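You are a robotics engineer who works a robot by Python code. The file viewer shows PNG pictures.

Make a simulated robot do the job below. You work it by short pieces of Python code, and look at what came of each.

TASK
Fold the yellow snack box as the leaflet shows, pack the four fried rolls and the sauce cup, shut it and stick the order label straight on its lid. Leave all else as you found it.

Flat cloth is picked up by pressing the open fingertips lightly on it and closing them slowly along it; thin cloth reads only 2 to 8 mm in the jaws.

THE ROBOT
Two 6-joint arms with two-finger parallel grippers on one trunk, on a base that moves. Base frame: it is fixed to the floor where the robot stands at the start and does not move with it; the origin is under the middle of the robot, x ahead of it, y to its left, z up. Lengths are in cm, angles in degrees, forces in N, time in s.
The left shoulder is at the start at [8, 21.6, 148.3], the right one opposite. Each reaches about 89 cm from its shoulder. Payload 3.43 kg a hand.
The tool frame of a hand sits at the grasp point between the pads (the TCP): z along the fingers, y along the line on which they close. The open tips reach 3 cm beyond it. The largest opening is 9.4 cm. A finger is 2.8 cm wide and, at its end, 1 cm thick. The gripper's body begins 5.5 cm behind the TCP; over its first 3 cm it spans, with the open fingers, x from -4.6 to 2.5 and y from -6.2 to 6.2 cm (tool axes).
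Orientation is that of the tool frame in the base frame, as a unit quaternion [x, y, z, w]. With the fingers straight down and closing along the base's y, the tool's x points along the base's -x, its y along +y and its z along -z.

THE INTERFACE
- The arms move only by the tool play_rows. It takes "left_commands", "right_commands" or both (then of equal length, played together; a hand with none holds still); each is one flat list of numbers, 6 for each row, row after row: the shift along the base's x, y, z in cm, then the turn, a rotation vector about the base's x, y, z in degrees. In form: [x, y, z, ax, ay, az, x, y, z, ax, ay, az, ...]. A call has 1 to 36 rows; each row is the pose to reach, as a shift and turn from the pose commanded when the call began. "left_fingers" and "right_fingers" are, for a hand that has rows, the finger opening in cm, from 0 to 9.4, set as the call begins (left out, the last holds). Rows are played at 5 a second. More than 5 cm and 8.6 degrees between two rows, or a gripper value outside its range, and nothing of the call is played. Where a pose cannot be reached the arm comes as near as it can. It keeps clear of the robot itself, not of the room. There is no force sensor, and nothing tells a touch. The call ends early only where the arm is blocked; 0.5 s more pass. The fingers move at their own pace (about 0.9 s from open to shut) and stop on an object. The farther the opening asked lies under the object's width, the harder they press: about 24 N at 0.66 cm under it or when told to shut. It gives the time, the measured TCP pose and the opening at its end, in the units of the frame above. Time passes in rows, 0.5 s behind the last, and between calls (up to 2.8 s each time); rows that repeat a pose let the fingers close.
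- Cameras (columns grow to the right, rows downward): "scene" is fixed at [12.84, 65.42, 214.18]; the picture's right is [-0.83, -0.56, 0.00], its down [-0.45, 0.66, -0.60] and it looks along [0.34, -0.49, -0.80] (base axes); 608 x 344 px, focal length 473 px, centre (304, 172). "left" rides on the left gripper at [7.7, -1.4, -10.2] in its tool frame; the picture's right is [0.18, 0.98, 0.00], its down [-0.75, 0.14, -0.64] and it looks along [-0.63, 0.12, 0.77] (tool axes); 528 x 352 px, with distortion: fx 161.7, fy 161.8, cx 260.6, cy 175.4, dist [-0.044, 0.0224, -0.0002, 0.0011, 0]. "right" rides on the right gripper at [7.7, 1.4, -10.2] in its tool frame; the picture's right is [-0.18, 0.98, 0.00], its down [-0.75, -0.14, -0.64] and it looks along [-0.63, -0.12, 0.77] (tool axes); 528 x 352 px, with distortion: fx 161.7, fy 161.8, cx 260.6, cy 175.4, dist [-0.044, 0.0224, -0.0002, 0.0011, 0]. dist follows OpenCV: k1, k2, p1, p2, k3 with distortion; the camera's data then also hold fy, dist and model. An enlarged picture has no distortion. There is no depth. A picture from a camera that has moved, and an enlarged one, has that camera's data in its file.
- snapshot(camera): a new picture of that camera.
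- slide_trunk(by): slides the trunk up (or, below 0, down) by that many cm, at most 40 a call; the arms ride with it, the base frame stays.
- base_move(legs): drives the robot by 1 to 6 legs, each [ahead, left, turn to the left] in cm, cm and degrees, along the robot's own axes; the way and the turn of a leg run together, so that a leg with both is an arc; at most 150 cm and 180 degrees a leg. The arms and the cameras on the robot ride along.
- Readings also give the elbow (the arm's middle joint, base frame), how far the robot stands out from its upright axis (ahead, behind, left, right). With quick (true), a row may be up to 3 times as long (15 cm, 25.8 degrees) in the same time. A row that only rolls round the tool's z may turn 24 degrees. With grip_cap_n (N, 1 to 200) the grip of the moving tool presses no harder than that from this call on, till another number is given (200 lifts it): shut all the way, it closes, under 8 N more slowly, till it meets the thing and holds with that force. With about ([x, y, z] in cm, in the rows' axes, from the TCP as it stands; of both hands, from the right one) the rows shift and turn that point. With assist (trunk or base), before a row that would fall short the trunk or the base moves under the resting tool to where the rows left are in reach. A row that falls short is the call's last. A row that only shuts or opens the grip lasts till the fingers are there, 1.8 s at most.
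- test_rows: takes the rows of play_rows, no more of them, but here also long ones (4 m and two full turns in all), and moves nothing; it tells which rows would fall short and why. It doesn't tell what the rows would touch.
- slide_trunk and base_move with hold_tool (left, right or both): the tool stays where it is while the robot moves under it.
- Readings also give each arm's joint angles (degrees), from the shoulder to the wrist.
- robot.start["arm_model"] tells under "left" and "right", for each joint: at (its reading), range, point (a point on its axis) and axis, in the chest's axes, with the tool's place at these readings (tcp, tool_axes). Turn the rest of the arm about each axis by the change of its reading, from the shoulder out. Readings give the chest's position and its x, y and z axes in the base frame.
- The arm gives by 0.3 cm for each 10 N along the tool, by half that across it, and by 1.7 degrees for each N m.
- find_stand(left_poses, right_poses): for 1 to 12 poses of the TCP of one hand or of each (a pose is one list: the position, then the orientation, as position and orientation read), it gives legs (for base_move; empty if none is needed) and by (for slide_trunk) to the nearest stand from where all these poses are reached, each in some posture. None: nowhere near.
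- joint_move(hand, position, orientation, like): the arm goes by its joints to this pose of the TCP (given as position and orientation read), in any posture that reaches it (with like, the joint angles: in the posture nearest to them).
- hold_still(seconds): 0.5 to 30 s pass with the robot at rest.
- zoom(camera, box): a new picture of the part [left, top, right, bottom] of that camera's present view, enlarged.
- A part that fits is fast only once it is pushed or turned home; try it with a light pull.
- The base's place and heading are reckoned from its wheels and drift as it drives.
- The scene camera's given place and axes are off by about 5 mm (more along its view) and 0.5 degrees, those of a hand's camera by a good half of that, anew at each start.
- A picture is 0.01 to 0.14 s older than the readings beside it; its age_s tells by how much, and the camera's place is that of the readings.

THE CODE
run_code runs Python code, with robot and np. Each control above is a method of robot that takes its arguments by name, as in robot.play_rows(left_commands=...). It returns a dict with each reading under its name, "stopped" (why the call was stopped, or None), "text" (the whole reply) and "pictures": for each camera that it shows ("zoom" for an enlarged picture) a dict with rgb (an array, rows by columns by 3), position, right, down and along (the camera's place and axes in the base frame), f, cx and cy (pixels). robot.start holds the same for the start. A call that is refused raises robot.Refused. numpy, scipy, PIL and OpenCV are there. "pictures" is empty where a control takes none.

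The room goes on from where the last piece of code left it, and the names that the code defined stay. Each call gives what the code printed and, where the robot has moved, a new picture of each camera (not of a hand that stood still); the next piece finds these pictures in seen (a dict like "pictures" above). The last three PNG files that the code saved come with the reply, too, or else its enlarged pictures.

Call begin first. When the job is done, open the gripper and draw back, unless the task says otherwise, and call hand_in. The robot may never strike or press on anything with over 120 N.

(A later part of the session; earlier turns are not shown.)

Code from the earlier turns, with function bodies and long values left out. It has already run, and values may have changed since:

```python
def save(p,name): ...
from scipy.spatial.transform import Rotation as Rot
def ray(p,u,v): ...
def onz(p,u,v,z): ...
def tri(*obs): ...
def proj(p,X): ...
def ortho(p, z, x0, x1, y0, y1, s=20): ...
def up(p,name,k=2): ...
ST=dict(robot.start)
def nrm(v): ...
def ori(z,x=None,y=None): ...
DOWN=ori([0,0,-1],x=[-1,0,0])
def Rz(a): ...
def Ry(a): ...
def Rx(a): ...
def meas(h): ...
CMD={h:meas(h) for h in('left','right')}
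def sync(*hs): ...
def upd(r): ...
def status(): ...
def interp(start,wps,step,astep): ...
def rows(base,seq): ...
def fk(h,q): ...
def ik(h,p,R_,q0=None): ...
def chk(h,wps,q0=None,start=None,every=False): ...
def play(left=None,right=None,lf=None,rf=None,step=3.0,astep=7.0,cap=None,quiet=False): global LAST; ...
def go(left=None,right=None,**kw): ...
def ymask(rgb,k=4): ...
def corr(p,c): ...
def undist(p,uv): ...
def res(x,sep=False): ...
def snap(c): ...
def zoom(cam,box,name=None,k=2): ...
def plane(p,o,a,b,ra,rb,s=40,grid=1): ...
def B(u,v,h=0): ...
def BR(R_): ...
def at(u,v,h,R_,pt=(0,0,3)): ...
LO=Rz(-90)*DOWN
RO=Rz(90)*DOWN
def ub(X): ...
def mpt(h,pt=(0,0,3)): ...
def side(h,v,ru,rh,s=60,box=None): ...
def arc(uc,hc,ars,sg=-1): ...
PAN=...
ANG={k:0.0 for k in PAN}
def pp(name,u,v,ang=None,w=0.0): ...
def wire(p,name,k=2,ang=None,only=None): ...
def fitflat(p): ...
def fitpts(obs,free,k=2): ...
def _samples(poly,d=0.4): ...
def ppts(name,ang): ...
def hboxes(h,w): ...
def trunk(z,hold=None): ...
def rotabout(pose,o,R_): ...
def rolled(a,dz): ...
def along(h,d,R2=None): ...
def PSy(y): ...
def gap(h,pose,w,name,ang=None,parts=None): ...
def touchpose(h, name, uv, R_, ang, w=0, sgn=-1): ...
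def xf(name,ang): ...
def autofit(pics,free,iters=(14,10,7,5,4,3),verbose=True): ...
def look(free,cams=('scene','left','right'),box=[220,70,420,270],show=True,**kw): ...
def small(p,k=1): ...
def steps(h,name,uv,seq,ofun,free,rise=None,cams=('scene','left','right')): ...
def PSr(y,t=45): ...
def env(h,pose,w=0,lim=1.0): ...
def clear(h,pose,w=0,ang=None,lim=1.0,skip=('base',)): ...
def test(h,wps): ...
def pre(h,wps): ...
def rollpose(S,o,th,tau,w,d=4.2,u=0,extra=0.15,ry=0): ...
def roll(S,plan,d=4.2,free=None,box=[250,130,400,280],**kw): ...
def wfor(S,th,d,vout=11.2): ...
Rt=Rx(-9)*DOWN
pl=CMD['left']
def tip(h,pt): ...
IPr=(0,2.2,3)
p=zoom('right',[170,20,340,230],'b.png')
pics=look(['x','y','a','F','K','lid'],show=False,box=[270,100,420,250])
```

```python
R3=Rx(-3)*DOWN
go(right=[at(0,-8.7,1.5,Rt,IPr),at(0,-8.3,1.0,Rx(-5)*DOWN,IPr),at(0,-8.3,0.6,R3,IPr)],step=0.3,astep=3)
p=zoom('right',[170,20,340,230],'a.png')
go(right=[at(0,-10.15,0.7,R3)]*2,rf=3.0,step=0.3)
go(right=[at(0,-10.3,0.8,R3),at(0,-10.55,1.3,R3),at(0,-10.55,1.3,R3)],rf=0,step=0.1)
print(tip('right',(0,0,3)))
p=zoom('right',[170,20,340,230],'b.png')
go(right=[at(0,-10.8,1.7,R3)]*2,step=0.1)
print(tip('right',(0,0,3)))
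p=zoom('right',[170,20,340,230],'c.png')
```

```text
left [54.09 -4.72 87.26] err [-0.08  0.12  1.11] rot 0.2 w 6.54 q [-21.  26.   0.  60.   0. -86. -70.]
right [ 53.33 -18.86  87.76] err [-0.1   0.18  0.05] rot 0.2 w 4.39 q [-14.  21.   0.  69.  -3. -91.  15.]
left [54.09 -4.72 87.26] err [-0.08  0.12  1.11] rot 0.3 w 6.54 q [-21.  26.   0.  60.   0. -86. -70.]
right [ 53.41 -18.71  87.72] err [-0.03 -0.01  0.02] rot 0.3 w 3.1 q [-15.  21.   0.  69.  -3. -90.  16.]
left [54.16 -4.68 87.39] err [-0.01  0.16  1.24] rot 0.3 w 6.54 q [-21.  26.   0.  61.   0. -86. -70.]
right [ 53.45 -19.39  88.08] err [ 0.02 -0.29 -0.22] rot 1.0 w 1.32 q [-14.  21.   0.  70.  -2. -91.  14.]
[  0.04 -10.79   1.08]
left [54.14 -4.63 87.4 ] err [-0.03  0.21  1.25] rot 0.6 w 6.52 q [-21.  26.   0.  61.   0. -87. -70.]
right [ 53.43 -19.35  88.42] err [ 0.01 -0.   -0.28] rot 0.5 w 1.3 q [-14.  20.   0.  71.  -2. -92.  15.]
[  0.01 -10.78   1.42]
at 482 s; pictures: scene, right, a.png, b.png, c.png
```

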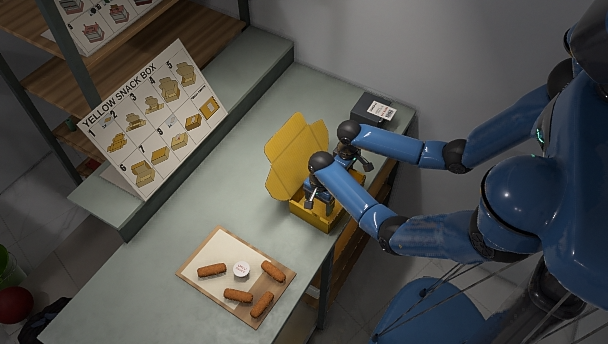

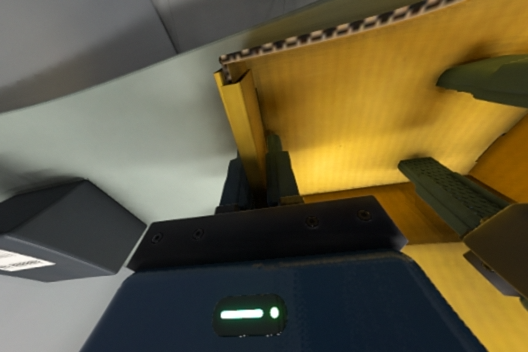

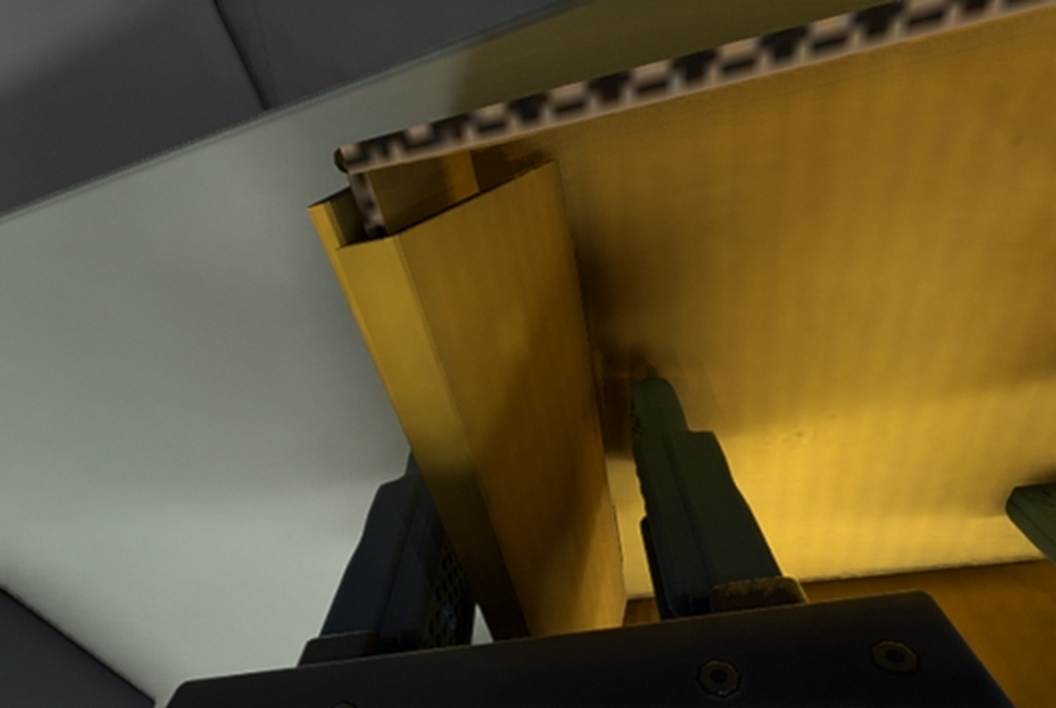

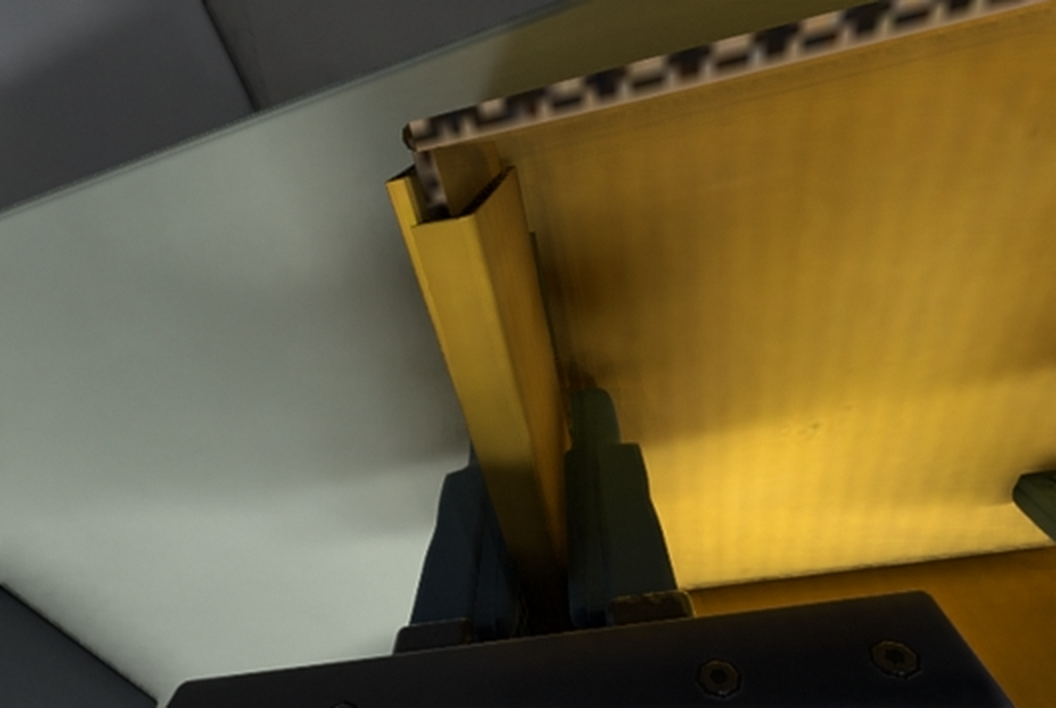

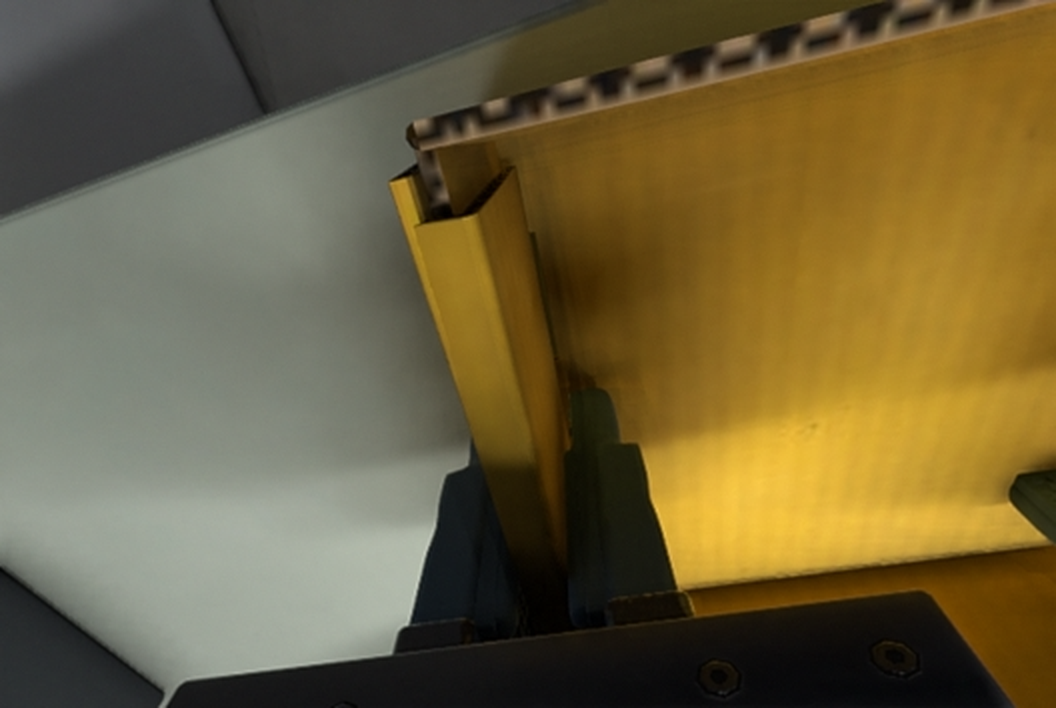

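```python
go(right=[at(0,-10.75,0.55,R3)]*2,step=0.15)
go(right=[at(0,-10.7,0.8,R3)]*4,rf=3.6,step=0.15)
p=zoom('right',[170,20,340,230],'a.png')
go(right=[at(0,-10.5,1.2,DOWN)],step=0.3,quiet=True)
go(right=[at(0,-10.5,10,DOWN),at(0,-8,11,DOWN)],step=1.5)
pics=look(['x','y','a','F','K','lid'],show=False,box=[270,100,420,250])
p=zoom('right',[170,20,340,230],'b.png');up(pics[0],'c.png')
```

```text
left [54.1  -4.7  87.25] err [-0.07  0.14  1.1 ] rot 0.5 w 6.52 q [-21.  26.   0.  60.   0. -86. -70.]
right [ 53.44 -19.32  87.79] err [ 0.02 -0.02  0.24] rot 1.2 w 1.34 q [-13.  21.   0.  69.  -2. -91.  14.]
left [54.11 -4.69 87.25] err [-0.06  0.15  1.1 ] rot 0.4 w 6.52 q [-21.  26.   0.  60.   0. -86. -70.]
right [ 53.45 -19.09  87.69] err [ 0.02  0.16 -0.11] rot 0.2 w 3.55 q [-14.  21.   0.  69.  -3. -91.  16.]
left [54.11 -4.7  87.25] err [-0.06  0.14  1.1 ] rot 0.4 w 6.52 q [-21.  26.   0.  60.   0. -86. -70.]
right [ 53.56 -16.56  97.91] err [ 0.08  0.14 -0.09] rot 0.4 w 3.55 q [ -16.   22.    0.   85.    0. -108.   17.]
{'x': 53.74, 'y': -8.55, 'a': -1.29, 'F': 86.56, 'K': 84.86, 'lid': -23.89} med 0.53 [354, 119, 184]
at 487 s; pictures: scene, right, a.png, b.png, c.png
```

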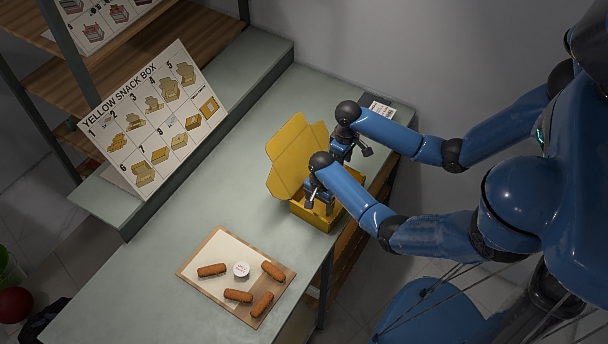

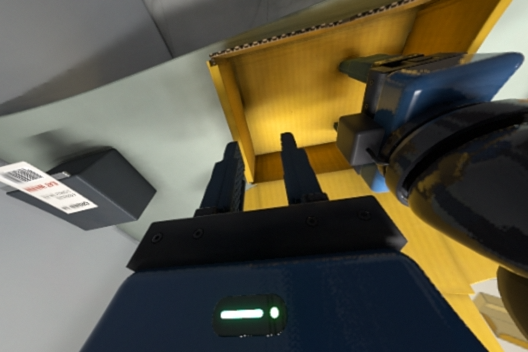

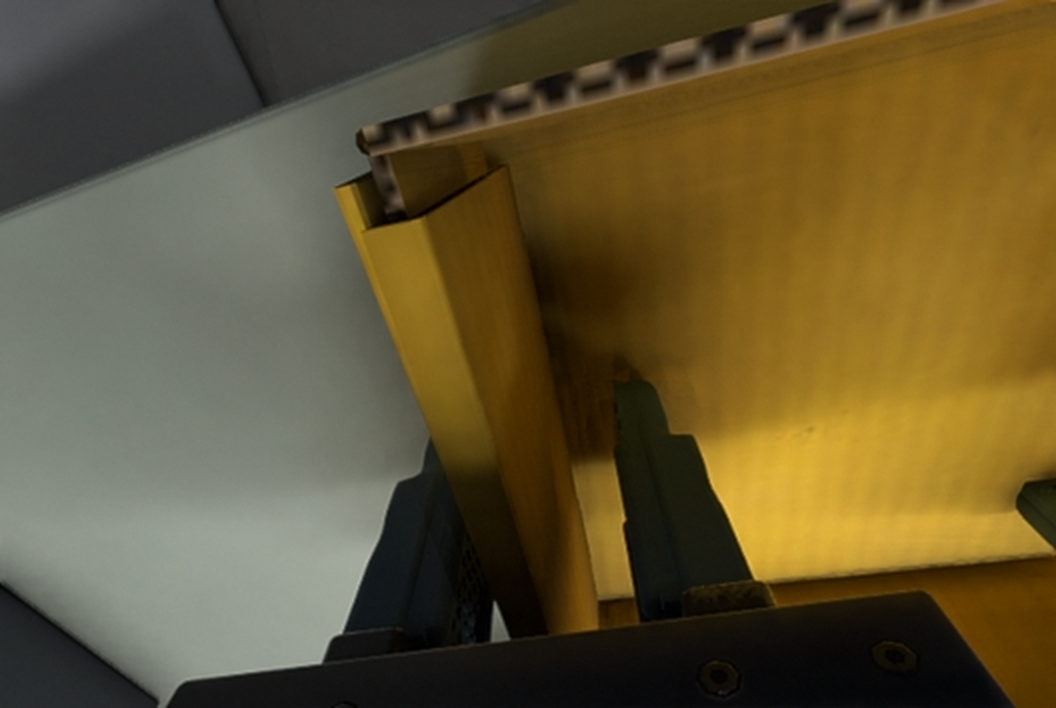

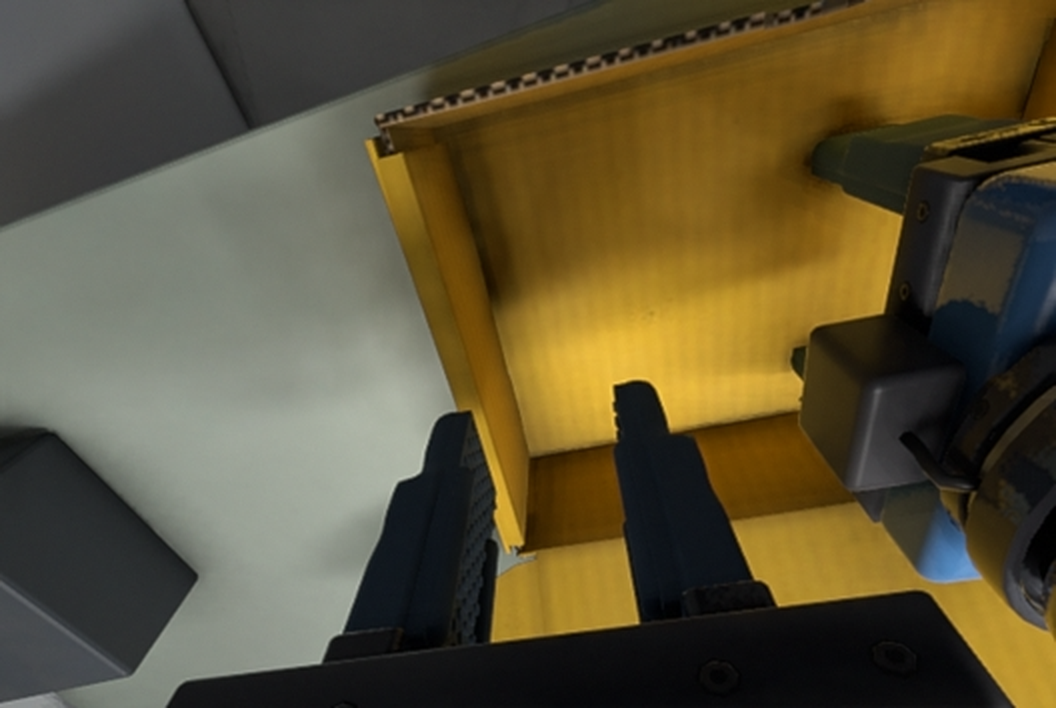

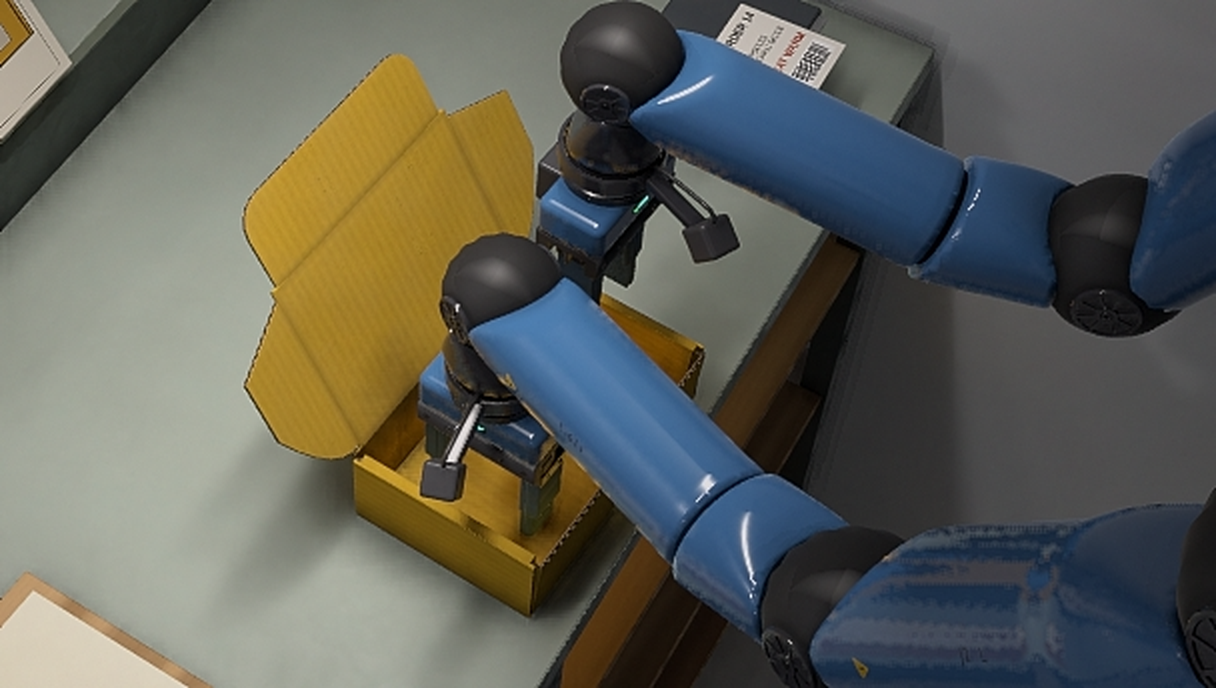

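```python
ANG.update(oR=88.5,sR=90,iR=90)
go(right=[at(-3,-22,13,DOWN)],left=[at(0.6,3.2,1.5,LO),at(0,3.2,9,LO)],step=2.0)
go(left=[at(0,-1,9,Rx(-12)*LO)],lf=9.4,step=2.0)
pics=look(['x','y','a','F','K','lid','oR','oL'],show=False,box=[270,100,420,250]);up(pics[0],'c.png');up(pics[1],'a.png')
c=proj(pics[1],B(0,-10,0));print(c)
c=np.ravel(c);p=zoom('left',[c[0]-75,c[1]-50,c[0]+75,c[1]+50],'b.png')
```

```text
left [53.64 -5.09 96.3 ] err [-0.17  0.26  0.3 ] rot 0.2 w 6.52 q [ -22.   25.    0.   79.    0. -103.  -70.]
right [ 50.2  -30.38  99.98] err [-0.04  0.1  -0.02] rot 0.2 w 3.55 q [   1.   15.    0.  100.    0. -115.    1.]
left [53.64 -8.91 95.98] err [-0.09  0.02  0.05] rot 0.3 w 9.41 q [-21.  24.   0.  78.  12. -98. -68.]
right [ 50.21 -30.35  99.95] err [-0.03  0.13 -0.05] rot 0.2 w 3.55 q [   1.   15.    0.  100.    0. -115.    0.]
{'x': 53.91, 'y': -8.66, 'a': -1.23, 'F': 84.8, 'K': 86.43, 'lid': -25.81, 'oR': 87.29, 'oL': 90.13} med 0.54 [305, 215, 275]
[[254.15 155.77]]
at 491 s; pictures: scene, right, left, c.png, a.png, b.png
```

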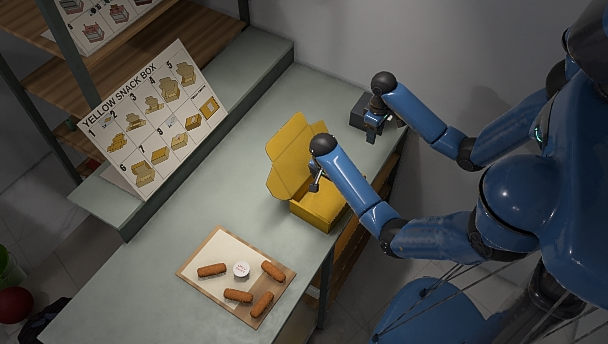

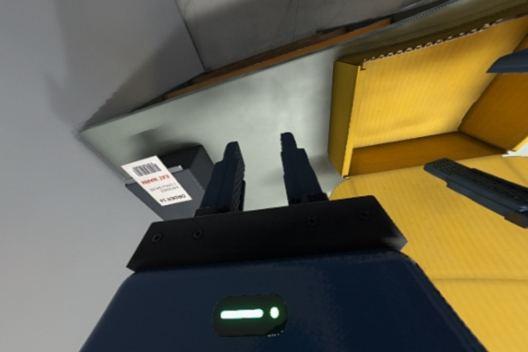

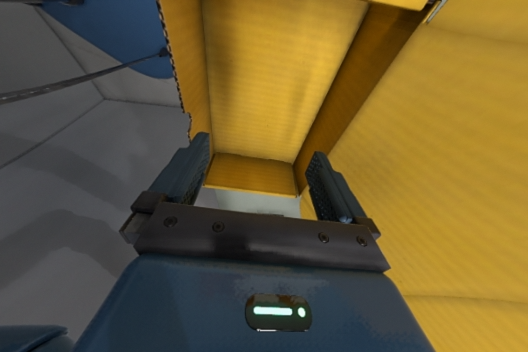

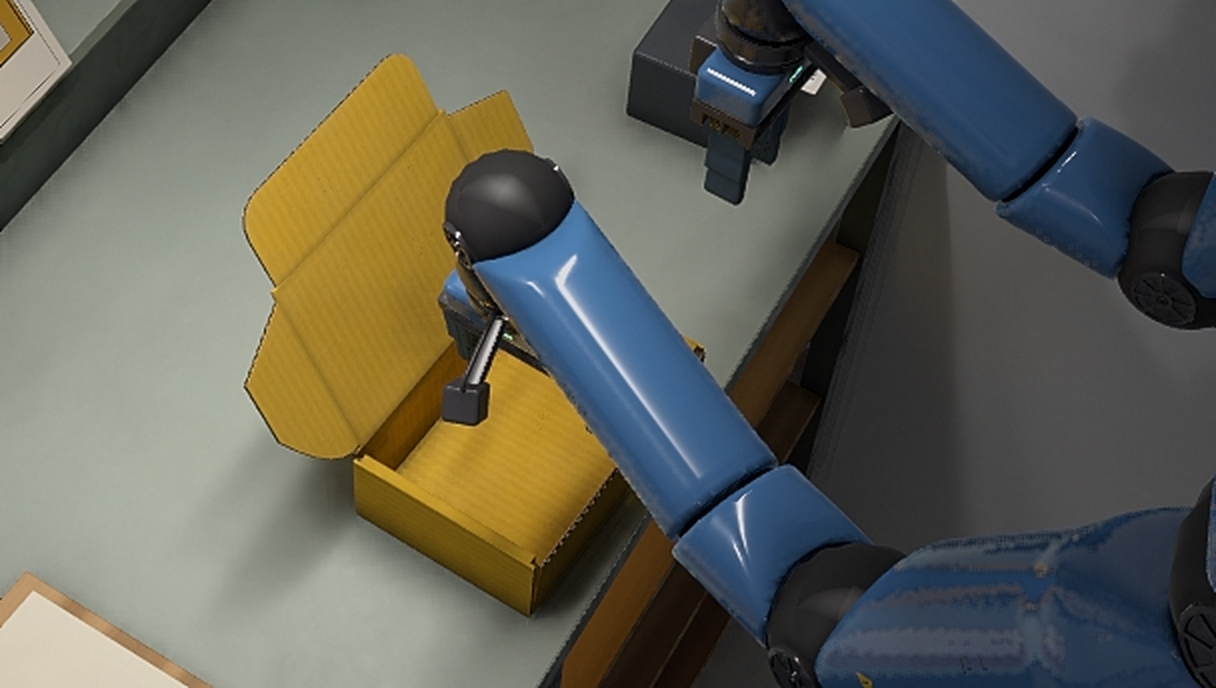

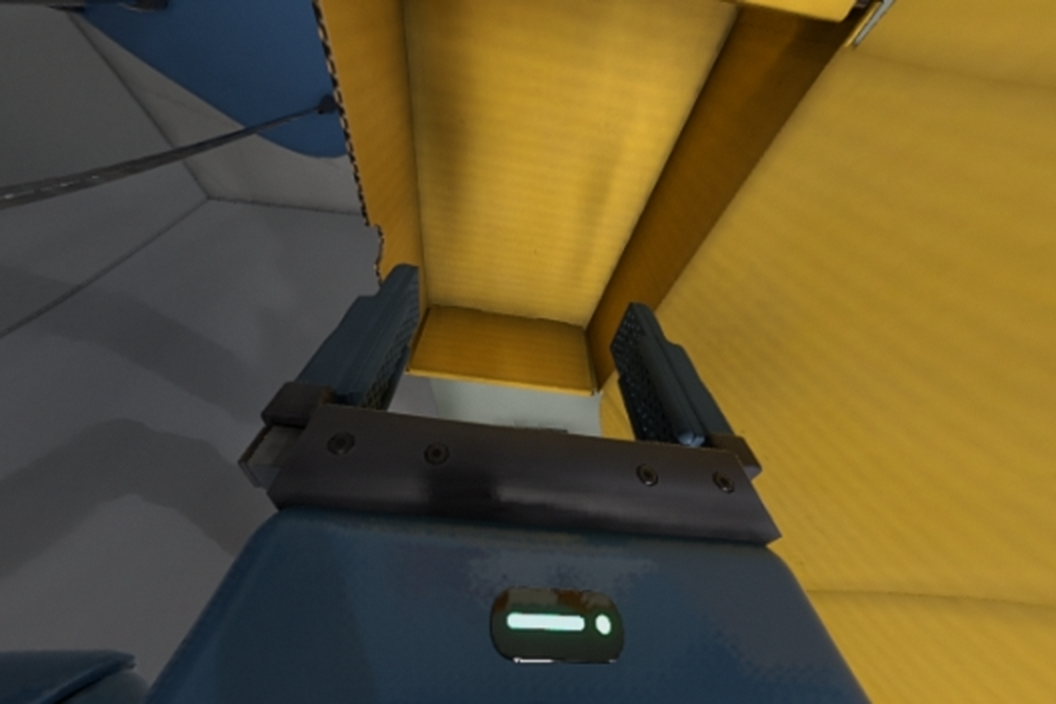

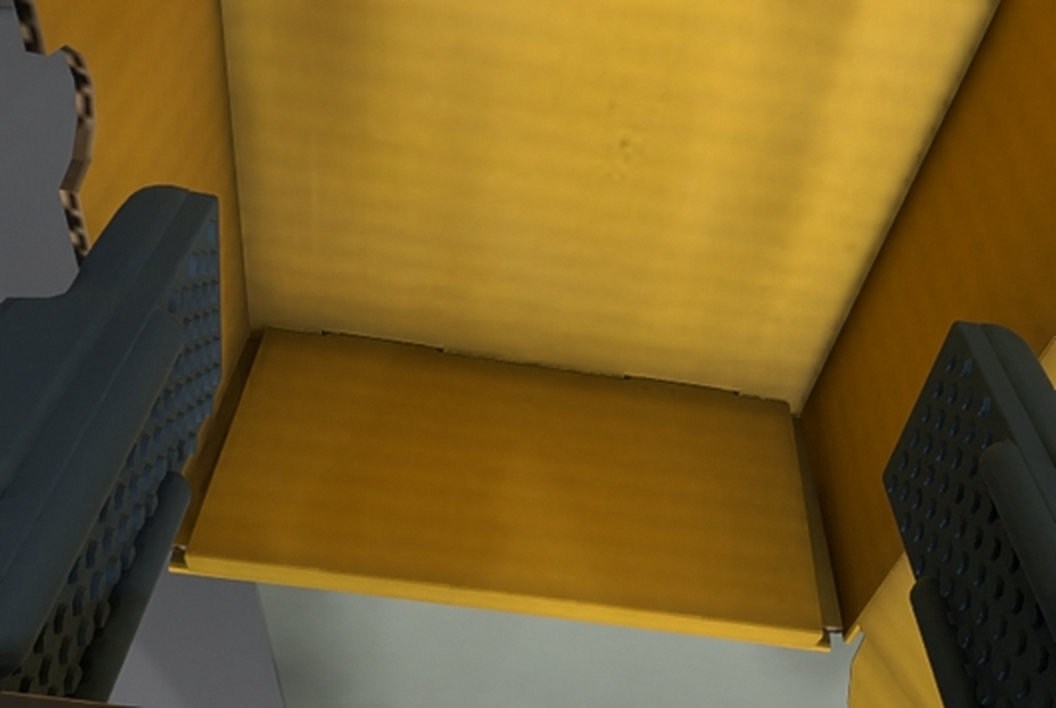

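```python
p=zoom('left',[218,135,290,183],'a.png')
p=zoom('scene',[90,95,190,200],'b.png')
p=zoom('scene',[150,75,235,160],'c.png')
```

```text
at 491 s; pictures: a.png, b.png, c.png
```

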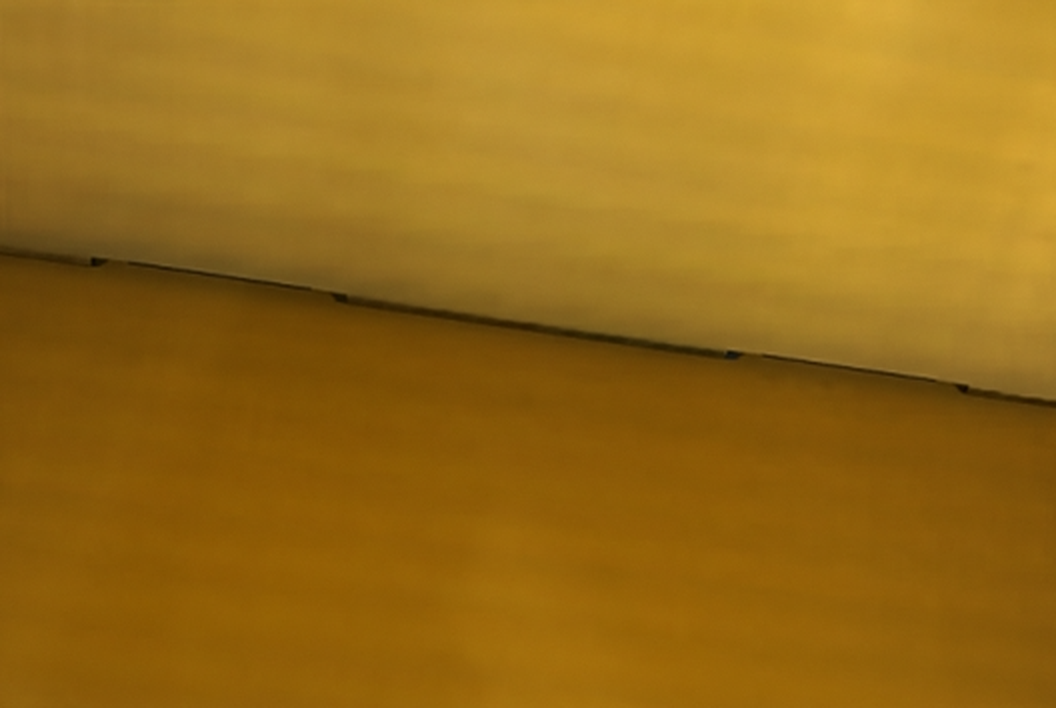

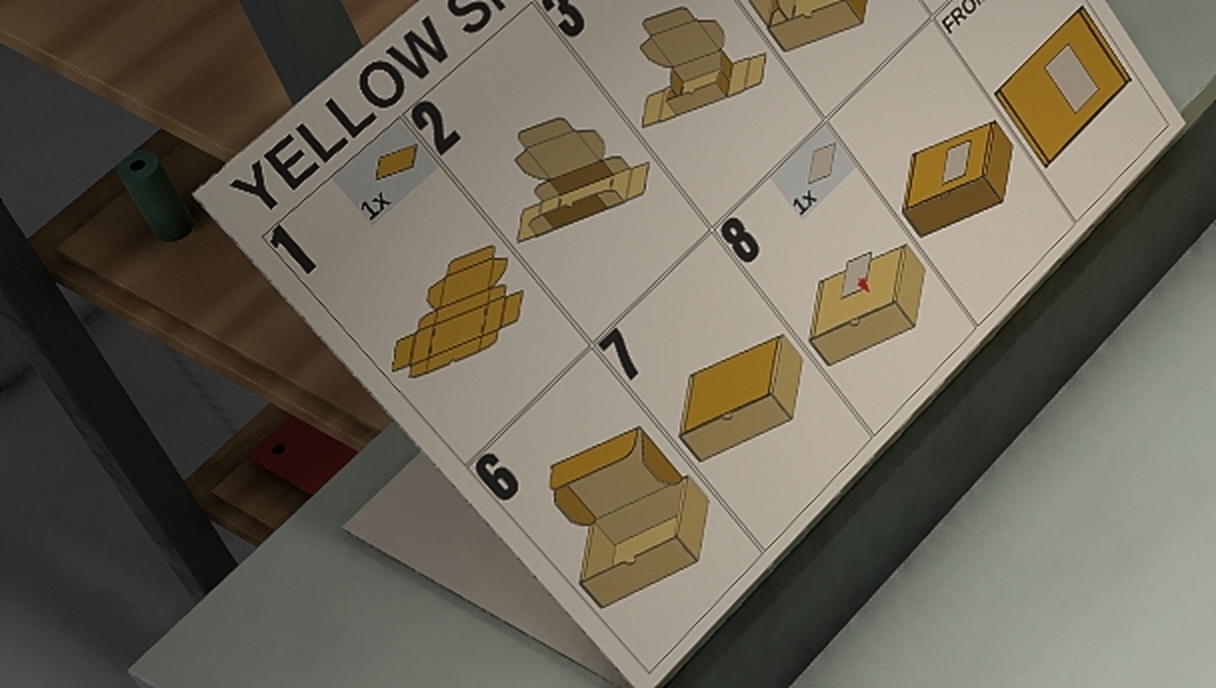

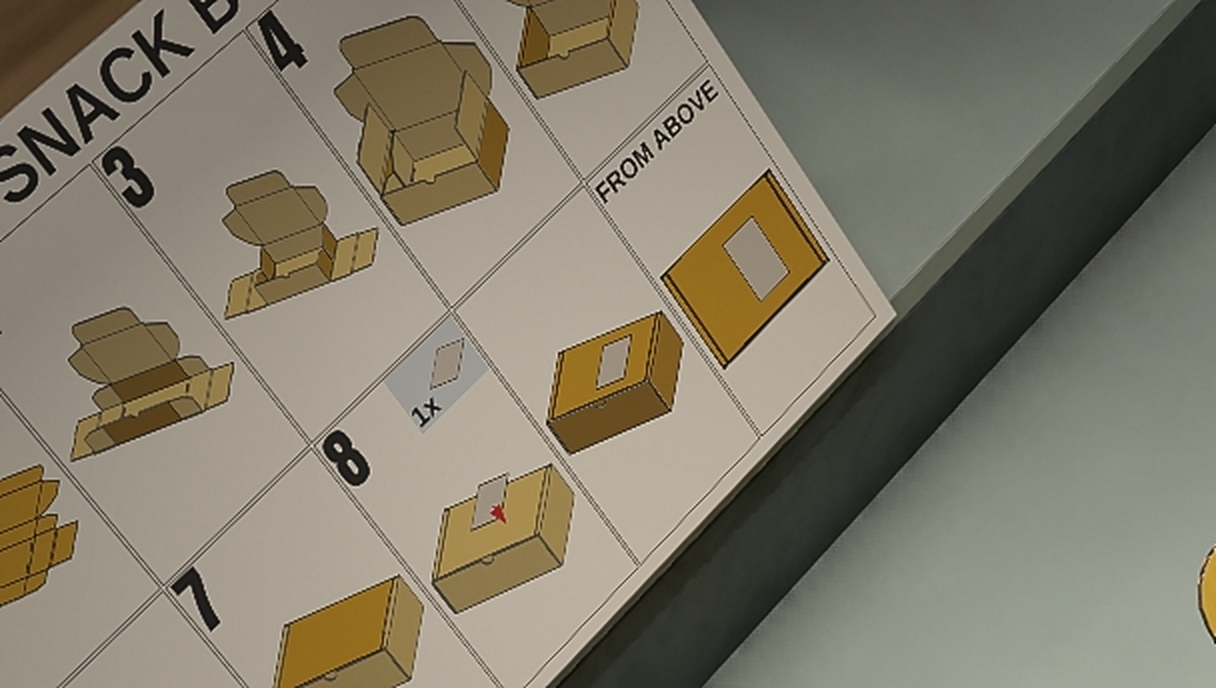

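```python
def flappose(S,e,gam=25,a_=7.8,b_=3.4,back=0,lid=None):
    sg=1 if S=='L' else -1;n='e'+S;an=dict(ANG);an[n]=e
    if lid is not None: an['lid']=lid
    X=pp(n,13.95+a_,sg*(9.65+b_),an);ea=pp(n,14.95+a_,sg*(9.65+b_),an)-X;eb=pp(n,13.95+a_,sg*(10.65+b_),an)-X
    g=np.radians(gam);z=-(np.cos(g)*eb+np.sin(g)*ea);x=np.cos(g)*ea-np.sin(g)*eb
    R_=Rot.from_matrix(np.c_[x,np.cross(z,x),z])
    return at(*(X-z*back),R_),{n:e,'lid':an['lid']}
print(hboxes('left',2))
for gam in(15,30):
  q=None;print('gam',gam)
  for e in(8,30,50,70,90,110,130,140):
    x_,a=flappose('L',e,gam)
    q,err=ik('left',*x_,q if q is not None else [0,40,0,80,-60,-60,-60])
    print(e,x_[0],np.round(q),round(err,2),fk('left',q)[2][5],[s for s in clear('left',x_,0.6,a) if '/eL' not in s])
```

```text
{'tip+': ((-1.4, 1.4), (1.0, 1.95), (0, 3)), 'fin+': ((-1.5, 1.5), (1.0, 2.45), (-4.3, 0)), 'car+': ((-2, 2), (1.0, 2.6), (-5.5, -4.3)), 'tip-': ((-1.4, 1.4), (-1.95, -1.0), (0, 3)), 'fin-': ((-1.5, 1.5), (-2.45, -1.0), (-4.3, 0)), 'car-': ((-2, 2), (-2.6, -1.0), (-5.5, -4.3)), 'body': ((-2.7, 2.6), (-5.4, 5.4), (-11, -5.5)), 'motor': ((-4.7, -2.5), (-2.2, 2.2), (-11, -5.5)), 'wrist': ((-3.8, 3.8), (-3.8, 3.8), (-25, -11)), 'cam': ((6.3, 10.3), (-3.3, 0.5), (-13, -9.2)), 'brk': ((3, 7.5), (-1.8, 1.8), (-14, -10.8))}
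gam 15
8 [65.22  6.99 98.84] [  13.   51.    0.   12. -112.   89.  -89.] 2.6 [ 62.81  25.89 106.86] []
30 [63.22  6.25 99.96] [  11.   27.    0.   61. -118.   83.  -59.] 0.0 [ 57.57  23.52 109.43] []
50 [ 61.73   4.87 100.78] [   6.   15.    0.   87. -134.   72.  -37.] 0.0 [ 51.39  17.83 112.84] []
70 [ 60.74   3.   101.31] [  -5.    8.    0.   99. -161.   63.  -12.] 0.0 [ 47.27  10.06 115.06] []
90 [ 60.36   0.85 101.5 ] [  -6.    7.    0.   99. -164.   60.   -4.] 6.37 [ 46.47   8.93 114.45] []
110 [ 60.65  -1.31 101.31] [  -7.    8.    0.   97. -164.   57.    0.] 13.39 [ 46.92   8.52 113.58] []
130 [ 61.56  -3.22 100.78] [  -7.   10.    0.   93. -164.   57.    7.] 20.28 [ 48.63   8.08 113.  ] []
140 [ 62.22  -4.01 100.4 ] [  -7.   13.    0.   89. -164.   60.   12.] 23.63 [ 50.45   7.73 113.41] ['tip+/lid 0.9']
gam 30
8 [65.6   6.68 99.45] [  10.   55.    0.   12. -126.   90.  -86.] 2.36 [ 65.94  23.66 111.22] []
30 [ 63.7    5.98 100.51] [   9.   60.    0.    2. -127.   80.  -78.] 3.74 [ 65.99  22.69 111.61] []
50 [ 62.28   4.67 101.29] [   6.   62.    0.    2. -133.   73.  -62.] 9.02 [ 67.17  19.52 113.02] []
70 [ 61.34   2.89 101.81] [  -2.   65.    0.    2. -153.   66.  -30.] 12.95 [ 69.17  10.97 116.6 ] []
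90 [ 60.98   0.84 101.98] [  -8.   66.    0.    2. -164.   63.   -4.] 14.75 [ 69.03   4.92 117.47] []
110 [ 61.25  -1.22 101.81] [ -10.   66.    0.    2. -164.   62.   12.] 17.17 [ 68.65   2.87 117.33] []
130 [ 62.12  -3.04 101.29] [ -11.   66.    0.    2. -164.   66.   31.] 20.06 [ 68.5    1.07 117.74] []
140 [ 62.74  -3.79 100.93] [ -12.   66.    0.    2. -164.   69.   42.] 21.52 [ 68.49   0.18 118.16] ['tip+/lid 0.7']
at 491 s; pictures: none, as the robot has not moved
```

```python
for dx,dz in((0,0),(0,-6),(4,-4)):
 for gam in(25,):
  q=None;print('gam',gam,dx,dz)
  for e in(8,30,50,70,90,110,130,140):
    x_,a=flappose('L',e,gam)
    q,err=ik('left',x_[0]-[dx,0,dz],x_[1],q if q is not None else [10,30,0,60,60,-85,90])
    print(e,np.round(q),round(err,2),fk('left',q)[2][5]+[dx,0,dz],fk('left',q)[2][3]+[dx,0,dz],[s for s in clear('left',x_,0.6,a) if '/eL' not in s])
```

```text
gam 25 0 0
8 [ 11.  54.   0.  12.  59. -90.  93.] 2.4 [ 64.95  24.57 109.8 ] [ 37.89  19.33 125.99] []
30 [ 10.  59.   0.   2.  58. -80.  98.] 3.97 [ 64.86  23.76 109.95] [ 39.4   19.19 128.74] []
50 [  8.  60.   0.   2.  53. -72. 112.] 9.58 [ 65.91  21.01 111.03] [ 39.92  17.64 129.34] []
70 [ -0.  63.   0.   2.  33. -63. 143.] 14.02 [ 68.43  12.88 114.92] [ 41.1   13.1  131.51] []
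90 [ -9.  65.   0.   2.  10. -59. 172.] 15.74 [ 68.69   3.58 117.16] [ 41.12   7.96 132.75] []
110 [-10.  65.   0.   2.   8. -57. 172.] 18.9 [ 68.32   2.65 116.67] [ 40.95   7.44 132.48] []
130 [-10.  64.   0.   2.   7. -53. 172.] 23.49 [ 67.92   2.31 115.93] [ 40.76   7.25 132.07] []
140 [-10.  64.   0.   2.   7. -50. 172.] 26.09 [ 67.66   2.49 115.31] [ 40.65   7.34 131.72] ['tip+/lid 0.8']
gam 25 0 -6
8 [ 11.  58.   0.  12.  60. -96.  97.] 0.42 [ 67.34  25.07 108.34] [ 39.16  19.6  122.41] []
30 [ 10.  64.   0.   2.  57. -87. 103.] 5.94 [ 67.59  24.27 109.2 ] [ 40.62  19.41 125.66] []
50 [  7.  66.   0.   2.  50. -80. 118.] 11.48 [ 69.01  21.23 111.27] [ 41.29  17.72 126.81] []
70 [ -1.  70.   0.   2.  28. -73. 149.] 15.68 [ 71.43  12.06 116.25] [ 42.37  12.65 129.55] []
90 [ -9.  72.   0.   2.   8. -70. 172.] 17.28 [ 71.34   3.09 118.41] [ 42.21   7.75 130.74] []
110 [-11.  72.   0.   2.   4. -69. 172.] 20.23 [ 71.01   1.19 118.44] [ 42.03   6.71 130.75] []
130 [-12.  72.   0.   2.  -2. -69. 172.] 24.47 [ 70.73  -0.55 118.67] [ 41.86   5.76 130.88] []
140 [-13.  72.   0.   2.  -5. -70. 172.] 26.9 [ 70.61  -1.51 118.97] [ 41.78   5.24 131.04] ['tip+/lid 0.8']
gam 25 4 -4
8 [  12.   42.    0.   40.   61. -104.  107.] 0.0 [ 67.87  25.16 108.07] [ 37.56  18.87 116.07] []
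30 [ 10.  24.   0.  79.  54. -96. 134.] 0.0 [ 60.04  22.26 112.45] [ 28.79  16.58 108.78] []
50 [  5.  15.   0.  99.  38. -89. 153.] 0.0 [ 54.2   16.87 115.67] [ 23.73  14.39 106.3 ] []
70 [ -5.  10.   0. 109.  16. -84. 172.] 0.39 [ 50.35   9.83 117.66] [ 20.95  12.47 105.39] []
90 [-10.  10.   0. 111.   3. -84. 172.] 6.44 [ 49.41   6.41 118.1 ] [ 20.58  11.63 105.31] []
110 [-17.  14.   0. 108. -15. -91. 172.] 12.25 [ 50.42   1.04 120.22] [ 22.99   9.62 106.22] []
130 [ -25.   22.    0.  101.  -36. -103.  172.] 17.29 [ 52.04  -6.27 122.29] [ 26.2    6.11 108.11] []
140 [ -28.   25.    0.   97.  -45. -107.  172.] 19.59 [ 52.73  -9.3  122.5 ] [ 27.26   4.55 109.02] ['tip+/lid 0.8']
at 491 s; pictures: none, as the robot has not moved
```

```python
_fp=flappose
def flappose(S,e,gam=25,a_=7.8,b_=3.4,back=0,lid=None):
    x_,a=_fp(S,e,gam,a_,b_,back,lid);return (x_[0],x_[1]*Rz(180)),a
for dx,dz in((4,-4),(6,-3)):
 for gam in(20,):
  q=None;print('gam',gam,dx,dz)
  for e,bk in((8,4),(8,0),(30,0),(50,0),(70,0),(90,0),(110,0),(130,0),(140,0),(90,5)):
    x_,a=flappose('L',e,gam,back=bk)
    q,err=ik('left',x_[0]-[dx,0,dz],x_[1],q if q is not None else [10,30,0,60,60,-85,-80])
    print(e,np.round(q),round(err,2),fk('left',q)[2][5]+[dx,0,dz],fk('left',q)[2][3]+[dx,0,dz],[s for s in clear('left',x_,0.6,a,lim=1.5) if '/eL' not in s])
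 HR=at(-2,-10.5,4,Ry(-30)*DOWN)
 q,err=ik('right',HR[0]-[dx,0,dz],HR[1]);print('holder',np.round(q),err,fk('right',q)[2][5]+[dx,0,dz],fk('right',q)[2][3]+[dx,0,dz],clear('right',HR,3.5))
```

```text
gam 20 4 -4
8 [  16.   44.    0.   37.   65. -105.  -75.] 0.0 [ 67.16  29.67 107.93] [ 37.66  21.1  116.8 ] []
8 [  13.   41.    0.   39.   66. -102.  -74.] 0.0 [ 66.86  25.95 106.48] [ 36.94  19.21 115.49] []
30 [ 11.  22.   0.  80.  58. -93. -48.] 0.0 [ 58.78  22.96 110.99] [ 27.57  16.68 108.14] []
50 [  6.  12.   0. 100.  41. -84. -29.] 0.0 [ 52.76  17.4  114.32] [ 22.1   14.43 105.74] []
70 [ -5.   7.   0. 111.  16. -78.  -7.] 0.0 [ 48.74   9.82 116.49] [ 19.07  12.61 104.9 ] []
90 [-19.   8.   0. 111. -11. -80.  15.] 0.0 [ 47.21   1.14 117.24] [ 19.22  10.6  105.04] []
110 [-29.  14.   0. 101. -35. -88.  34.] 0.0 [ 48.36  -7.61 116.49] [ 21.96   7.23 106.22] []
130 [-35.  25.   0.  81. -50. -98.  51.] 0.0 [ 52.05 -15.35 114.31] [ 26.22   2.74 109.06] ['tip-/lid 1.3']
140 [ -36.   32.    0.   67.  -54. -102.   60.] 0.0 [ 54.72 -18.55 112.77] [ 28.93   0.3  111.5 ] ['tip-/lid 0.8']
90 [-20.   6.   0. 121. -12. -88.  15.] 0.0 [ 43.95   1.21 121.03] [ 18.12  10.75 104.79] []
holder [-21.  -7.   0. 111. -11. -77.  22.] 1.950859114334512e-14 [ 39.94 -18.85 108.35] [ 10.3  -30.02 104.02] ['tip-/fR 0.7']
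gam 20 6 -3
8 [  17.   38.    0.   45.   65. -107.  -73.] 0.0 [ 67.16  29.67 107.93] [ 37.38  20.7  115.34] []
8 [  13.   36.    0.   47.   66. -104.  -72.] 0.0 [ 66.86  25.95 106.48] [ 36.67  18.89 114.26] []
30 [ 12.  18.   0.  83.  58. -93. -48.] 0.0 [ 58.78  22.96 110.99] [ 27.62  16.42 108.19] []
50 [  6.   8.   0. 103.  41. -83. -30.] 0.0 [ 52.76  17.4  114.32] [ 22.01  14.27 106.13] []
70 [ -6.   3.   0. 113.  16. -77.  -7.] 0.0 [ 48.74   9.82 116.49] [ 18.87  12.78 105.48] []
90 [-20.   4.   0. 114. -12. -79.  17.] 0.0 [ 47.21   1.14 117.24] [ 19.18  11.17 105.59] []
110 [-31.  11.   0. 103. -35. -88.  36.] 0.0 [ 48.36  -7.61 116.49] [ 22.22   7.92 106.6 ] []
130 [-36.  22.   0.  84. -50. -99.  52.] 0.0 [ 52.05 -15.35 114.31] [ 26.64   3.35 109.15] ['tip-/lid 1.3']
140 [ -37.   28.    0.   71.  -55. -103.   60.] 0.0 [ 54.72 -18.55 112.77] [ 29.36   0.87 111.35] ['tip-/lid 0.8']
90 [-21.   3.   0. 123. -13. -87.  16.] 0.0 [ 43.95   1.21 121.03] [ 18.01  11.41 105.39] []
holder [-22. -10.   0. 113. -12. -75.  24.] 5.80334263201204e-14 [ 39.94 -18.85 108.35] [ 10.46 -30.78 105.11] ['tip-/fR 0.7']
at 491 s; pictures: none, as the robot has not moved
```

```python
from scipy.spatial import cKDTree
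def hpts(h,pose,w,q=None,off=(0,0,0)):
    P=[]
    for bn,bx in hboxes(h,w).items():
        g=[np.linspace(*b,max(2,int((b[1]-b[0])/1.2)+1)) for b in bx];P.append(np.stack(np.meshgrid(*g),-1).reshape(-1,3))
    return pose[1].apply(np.concatenate(P))+pose[0]
def hh(pl,pr,wl=1,wr=1,ql=None,qr=None,off=np.zeros(3)):
    A=hpts('left',pl,wl);Bq=hpts('right',pr,wr);d=cKDTree(A).query(Bq)[0].min();out=[round(d,1)]
    if ql is not None:
        fl=np.linspace(fk('left',ql)[2][3],fk('left',ql)[2][5],20)+off;fr=np.linspace(fk('right',qr)[2][3],fk('right',qr)[2][5],20)+off
        out+= [round(cKDTree(Bq).query(fl)[0].min()-5,1),round(cKDTree(A).query(fr)[0].min()-5,1),round(cKDTree(fl).query(fr)[0].min()-10,1)]
    return out
off=np.array([4,0,-4.]);HR=at(-7.5,-4.6,4.3,Ry(-4)*Rx(42)*RO)
qr,err=ik('right',HR[0]-off,HR[1],[0,10,0,90,40,-80,80]);print('holder',np.round(qr),err,fk('right',qr)[2][5]+off,clear('right',HR,3.0))
q=None
for e,bk in((8,4),(8,0),(30,0),(50,0),(70,0),(90,0),(110,0),(130,0),(140,0),(90,5)):
    x_,a=flappose('L',e,22,back=bk)
    q,err=ik('left',x_[0]-off,x_[1],q if q is not None else [10,30,0,60,60,-85,-80])
    print(e,np.round(q),round(err,2),hh(x_,HR,1,1,q,qr,off))
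```

```text
holder [ -2.  -3.   0. 103.  42. -92. -84.] 1.6228012639208935e-13 [ 44.75 -28.79 105.72] ['fin-/sR 0.9', 'fin-/iR 0.9']
8 [  16.   44.    0.   37.   63. -106.  -75.] 0.0 [np.float64(27.5), np.float64(36.4), np.float64(36.4), np.float64(41.2)]
8 [  12.   41.    0.   40.   64. -103.  -74.] 0.0 [np.float64(24.1), np.float64(34.1), np.float64(33.3), np.float64(39.2)]
30 [ 11.  23.   0.  80.  56. -94. -47.] 0.0 [np.float64(23.0), np.float64(31.2), np.float64(32.1), np.float64(36.0)]
50 [  5.  13.   0. 100.  40. -86. -28.] 0.0 [np.float64(21.8), np.float64(29.0), np.float64(29.9), np.float64(33.9)]
70 [ -5.   8.   0. 110.  16. -81.  -7.] 0.0 [np.float64(18.1), np.float64(25.4), np.float64(25.4), np.float64(30.1)]
90 [-18.   9.   0. 111. -11. -82.  15.] 0.0 [np.float64(14.0), np.float64(20.4), np.float64(20.6), np.float64(22.4)]
110 [-29.  15.   0. 101. -33. -90.  34.] 0.0 [np.float64(7.9), np.float64(14.0), np.float64(14.3), np.float64(14.5)]
130 [-34.  25.   0.  81. -48. -99.  50.] 0.0 [np.float64(3.8), np.float64(8.0), np.float64(7.2), np.float64(8.2)]
140 [ -36.   32.    0.   67.  -53. -103.   59.] 0.0 [np.float64(2.8), np.float64(6.0), np.float64(6.5), np.float64(6.4)]
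90 [-20.   8.   0. 120. -11. -91.  15.] 0.0 [np.float64(15.7), np.float64(22.7), np.float64(20.5), np.float64(24.0)]
at 491 s; pictures: none, as the robot has not moved
```

```python
go(left=[at(-2,2,12,Rx(-12)*LO),at(-2,20,14,Rx(-25)*LO)],right=[at(-7.5,-15,13,Rx(25)*Rz(45)*DOWN)],lf=3.5,rf=3.2)
r=robot.base_move(legs=[[4.2,0,0]]);upd(r);sync();print(r['stopped'],ST['chest position'],ST['robot x, y, heading'])
trunk(140.5);status()
pics=look(['x','y','a','F','K','lid','tuck','eL','eR'],box=[230,90,400,250])
```

```text
left [ 52.31  12.65 100.57] err [-0.06  0.   -0.15] rot 0.3 w 3.5 q [  10.   19.    0.   92.   27. -114.  -91.]
right [ 45.89 -24.62  99.64] err [-0.17  0.14 -0.08] rot 0.4 w 3.17 q [   5.    7.    0.  106.   27. -113.  -38.]
None [3.42, -8.17, 144.46] [2.9, -8.11, -0.2]
chest [3.11, -8.21, 140.71]
left [56.42 12.67 96.61] err [0. 0. 0.] rot 0.0 w 3.5 q [  10.   19.    0.   92.   27. -114.  -91.]
right [ 50.05 -24.64  95.83] err [0. 0. 0.] rot 0.0 w 3.17 q [   5.    8.    0.  106.   27. -113.  -38.]
{'x': 53.8, 'y': -8.5, 'a': -1.43, 'F': 85.77, 'K': 85.45, 'lid': -24.58, 'tuck': -1.24, 'eL': 9.42, 'eR': 2.4} med 0.49 [481, 237, 272]
at 496 s; pictures: scene, right, left, a.png, b.png, c.png
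```

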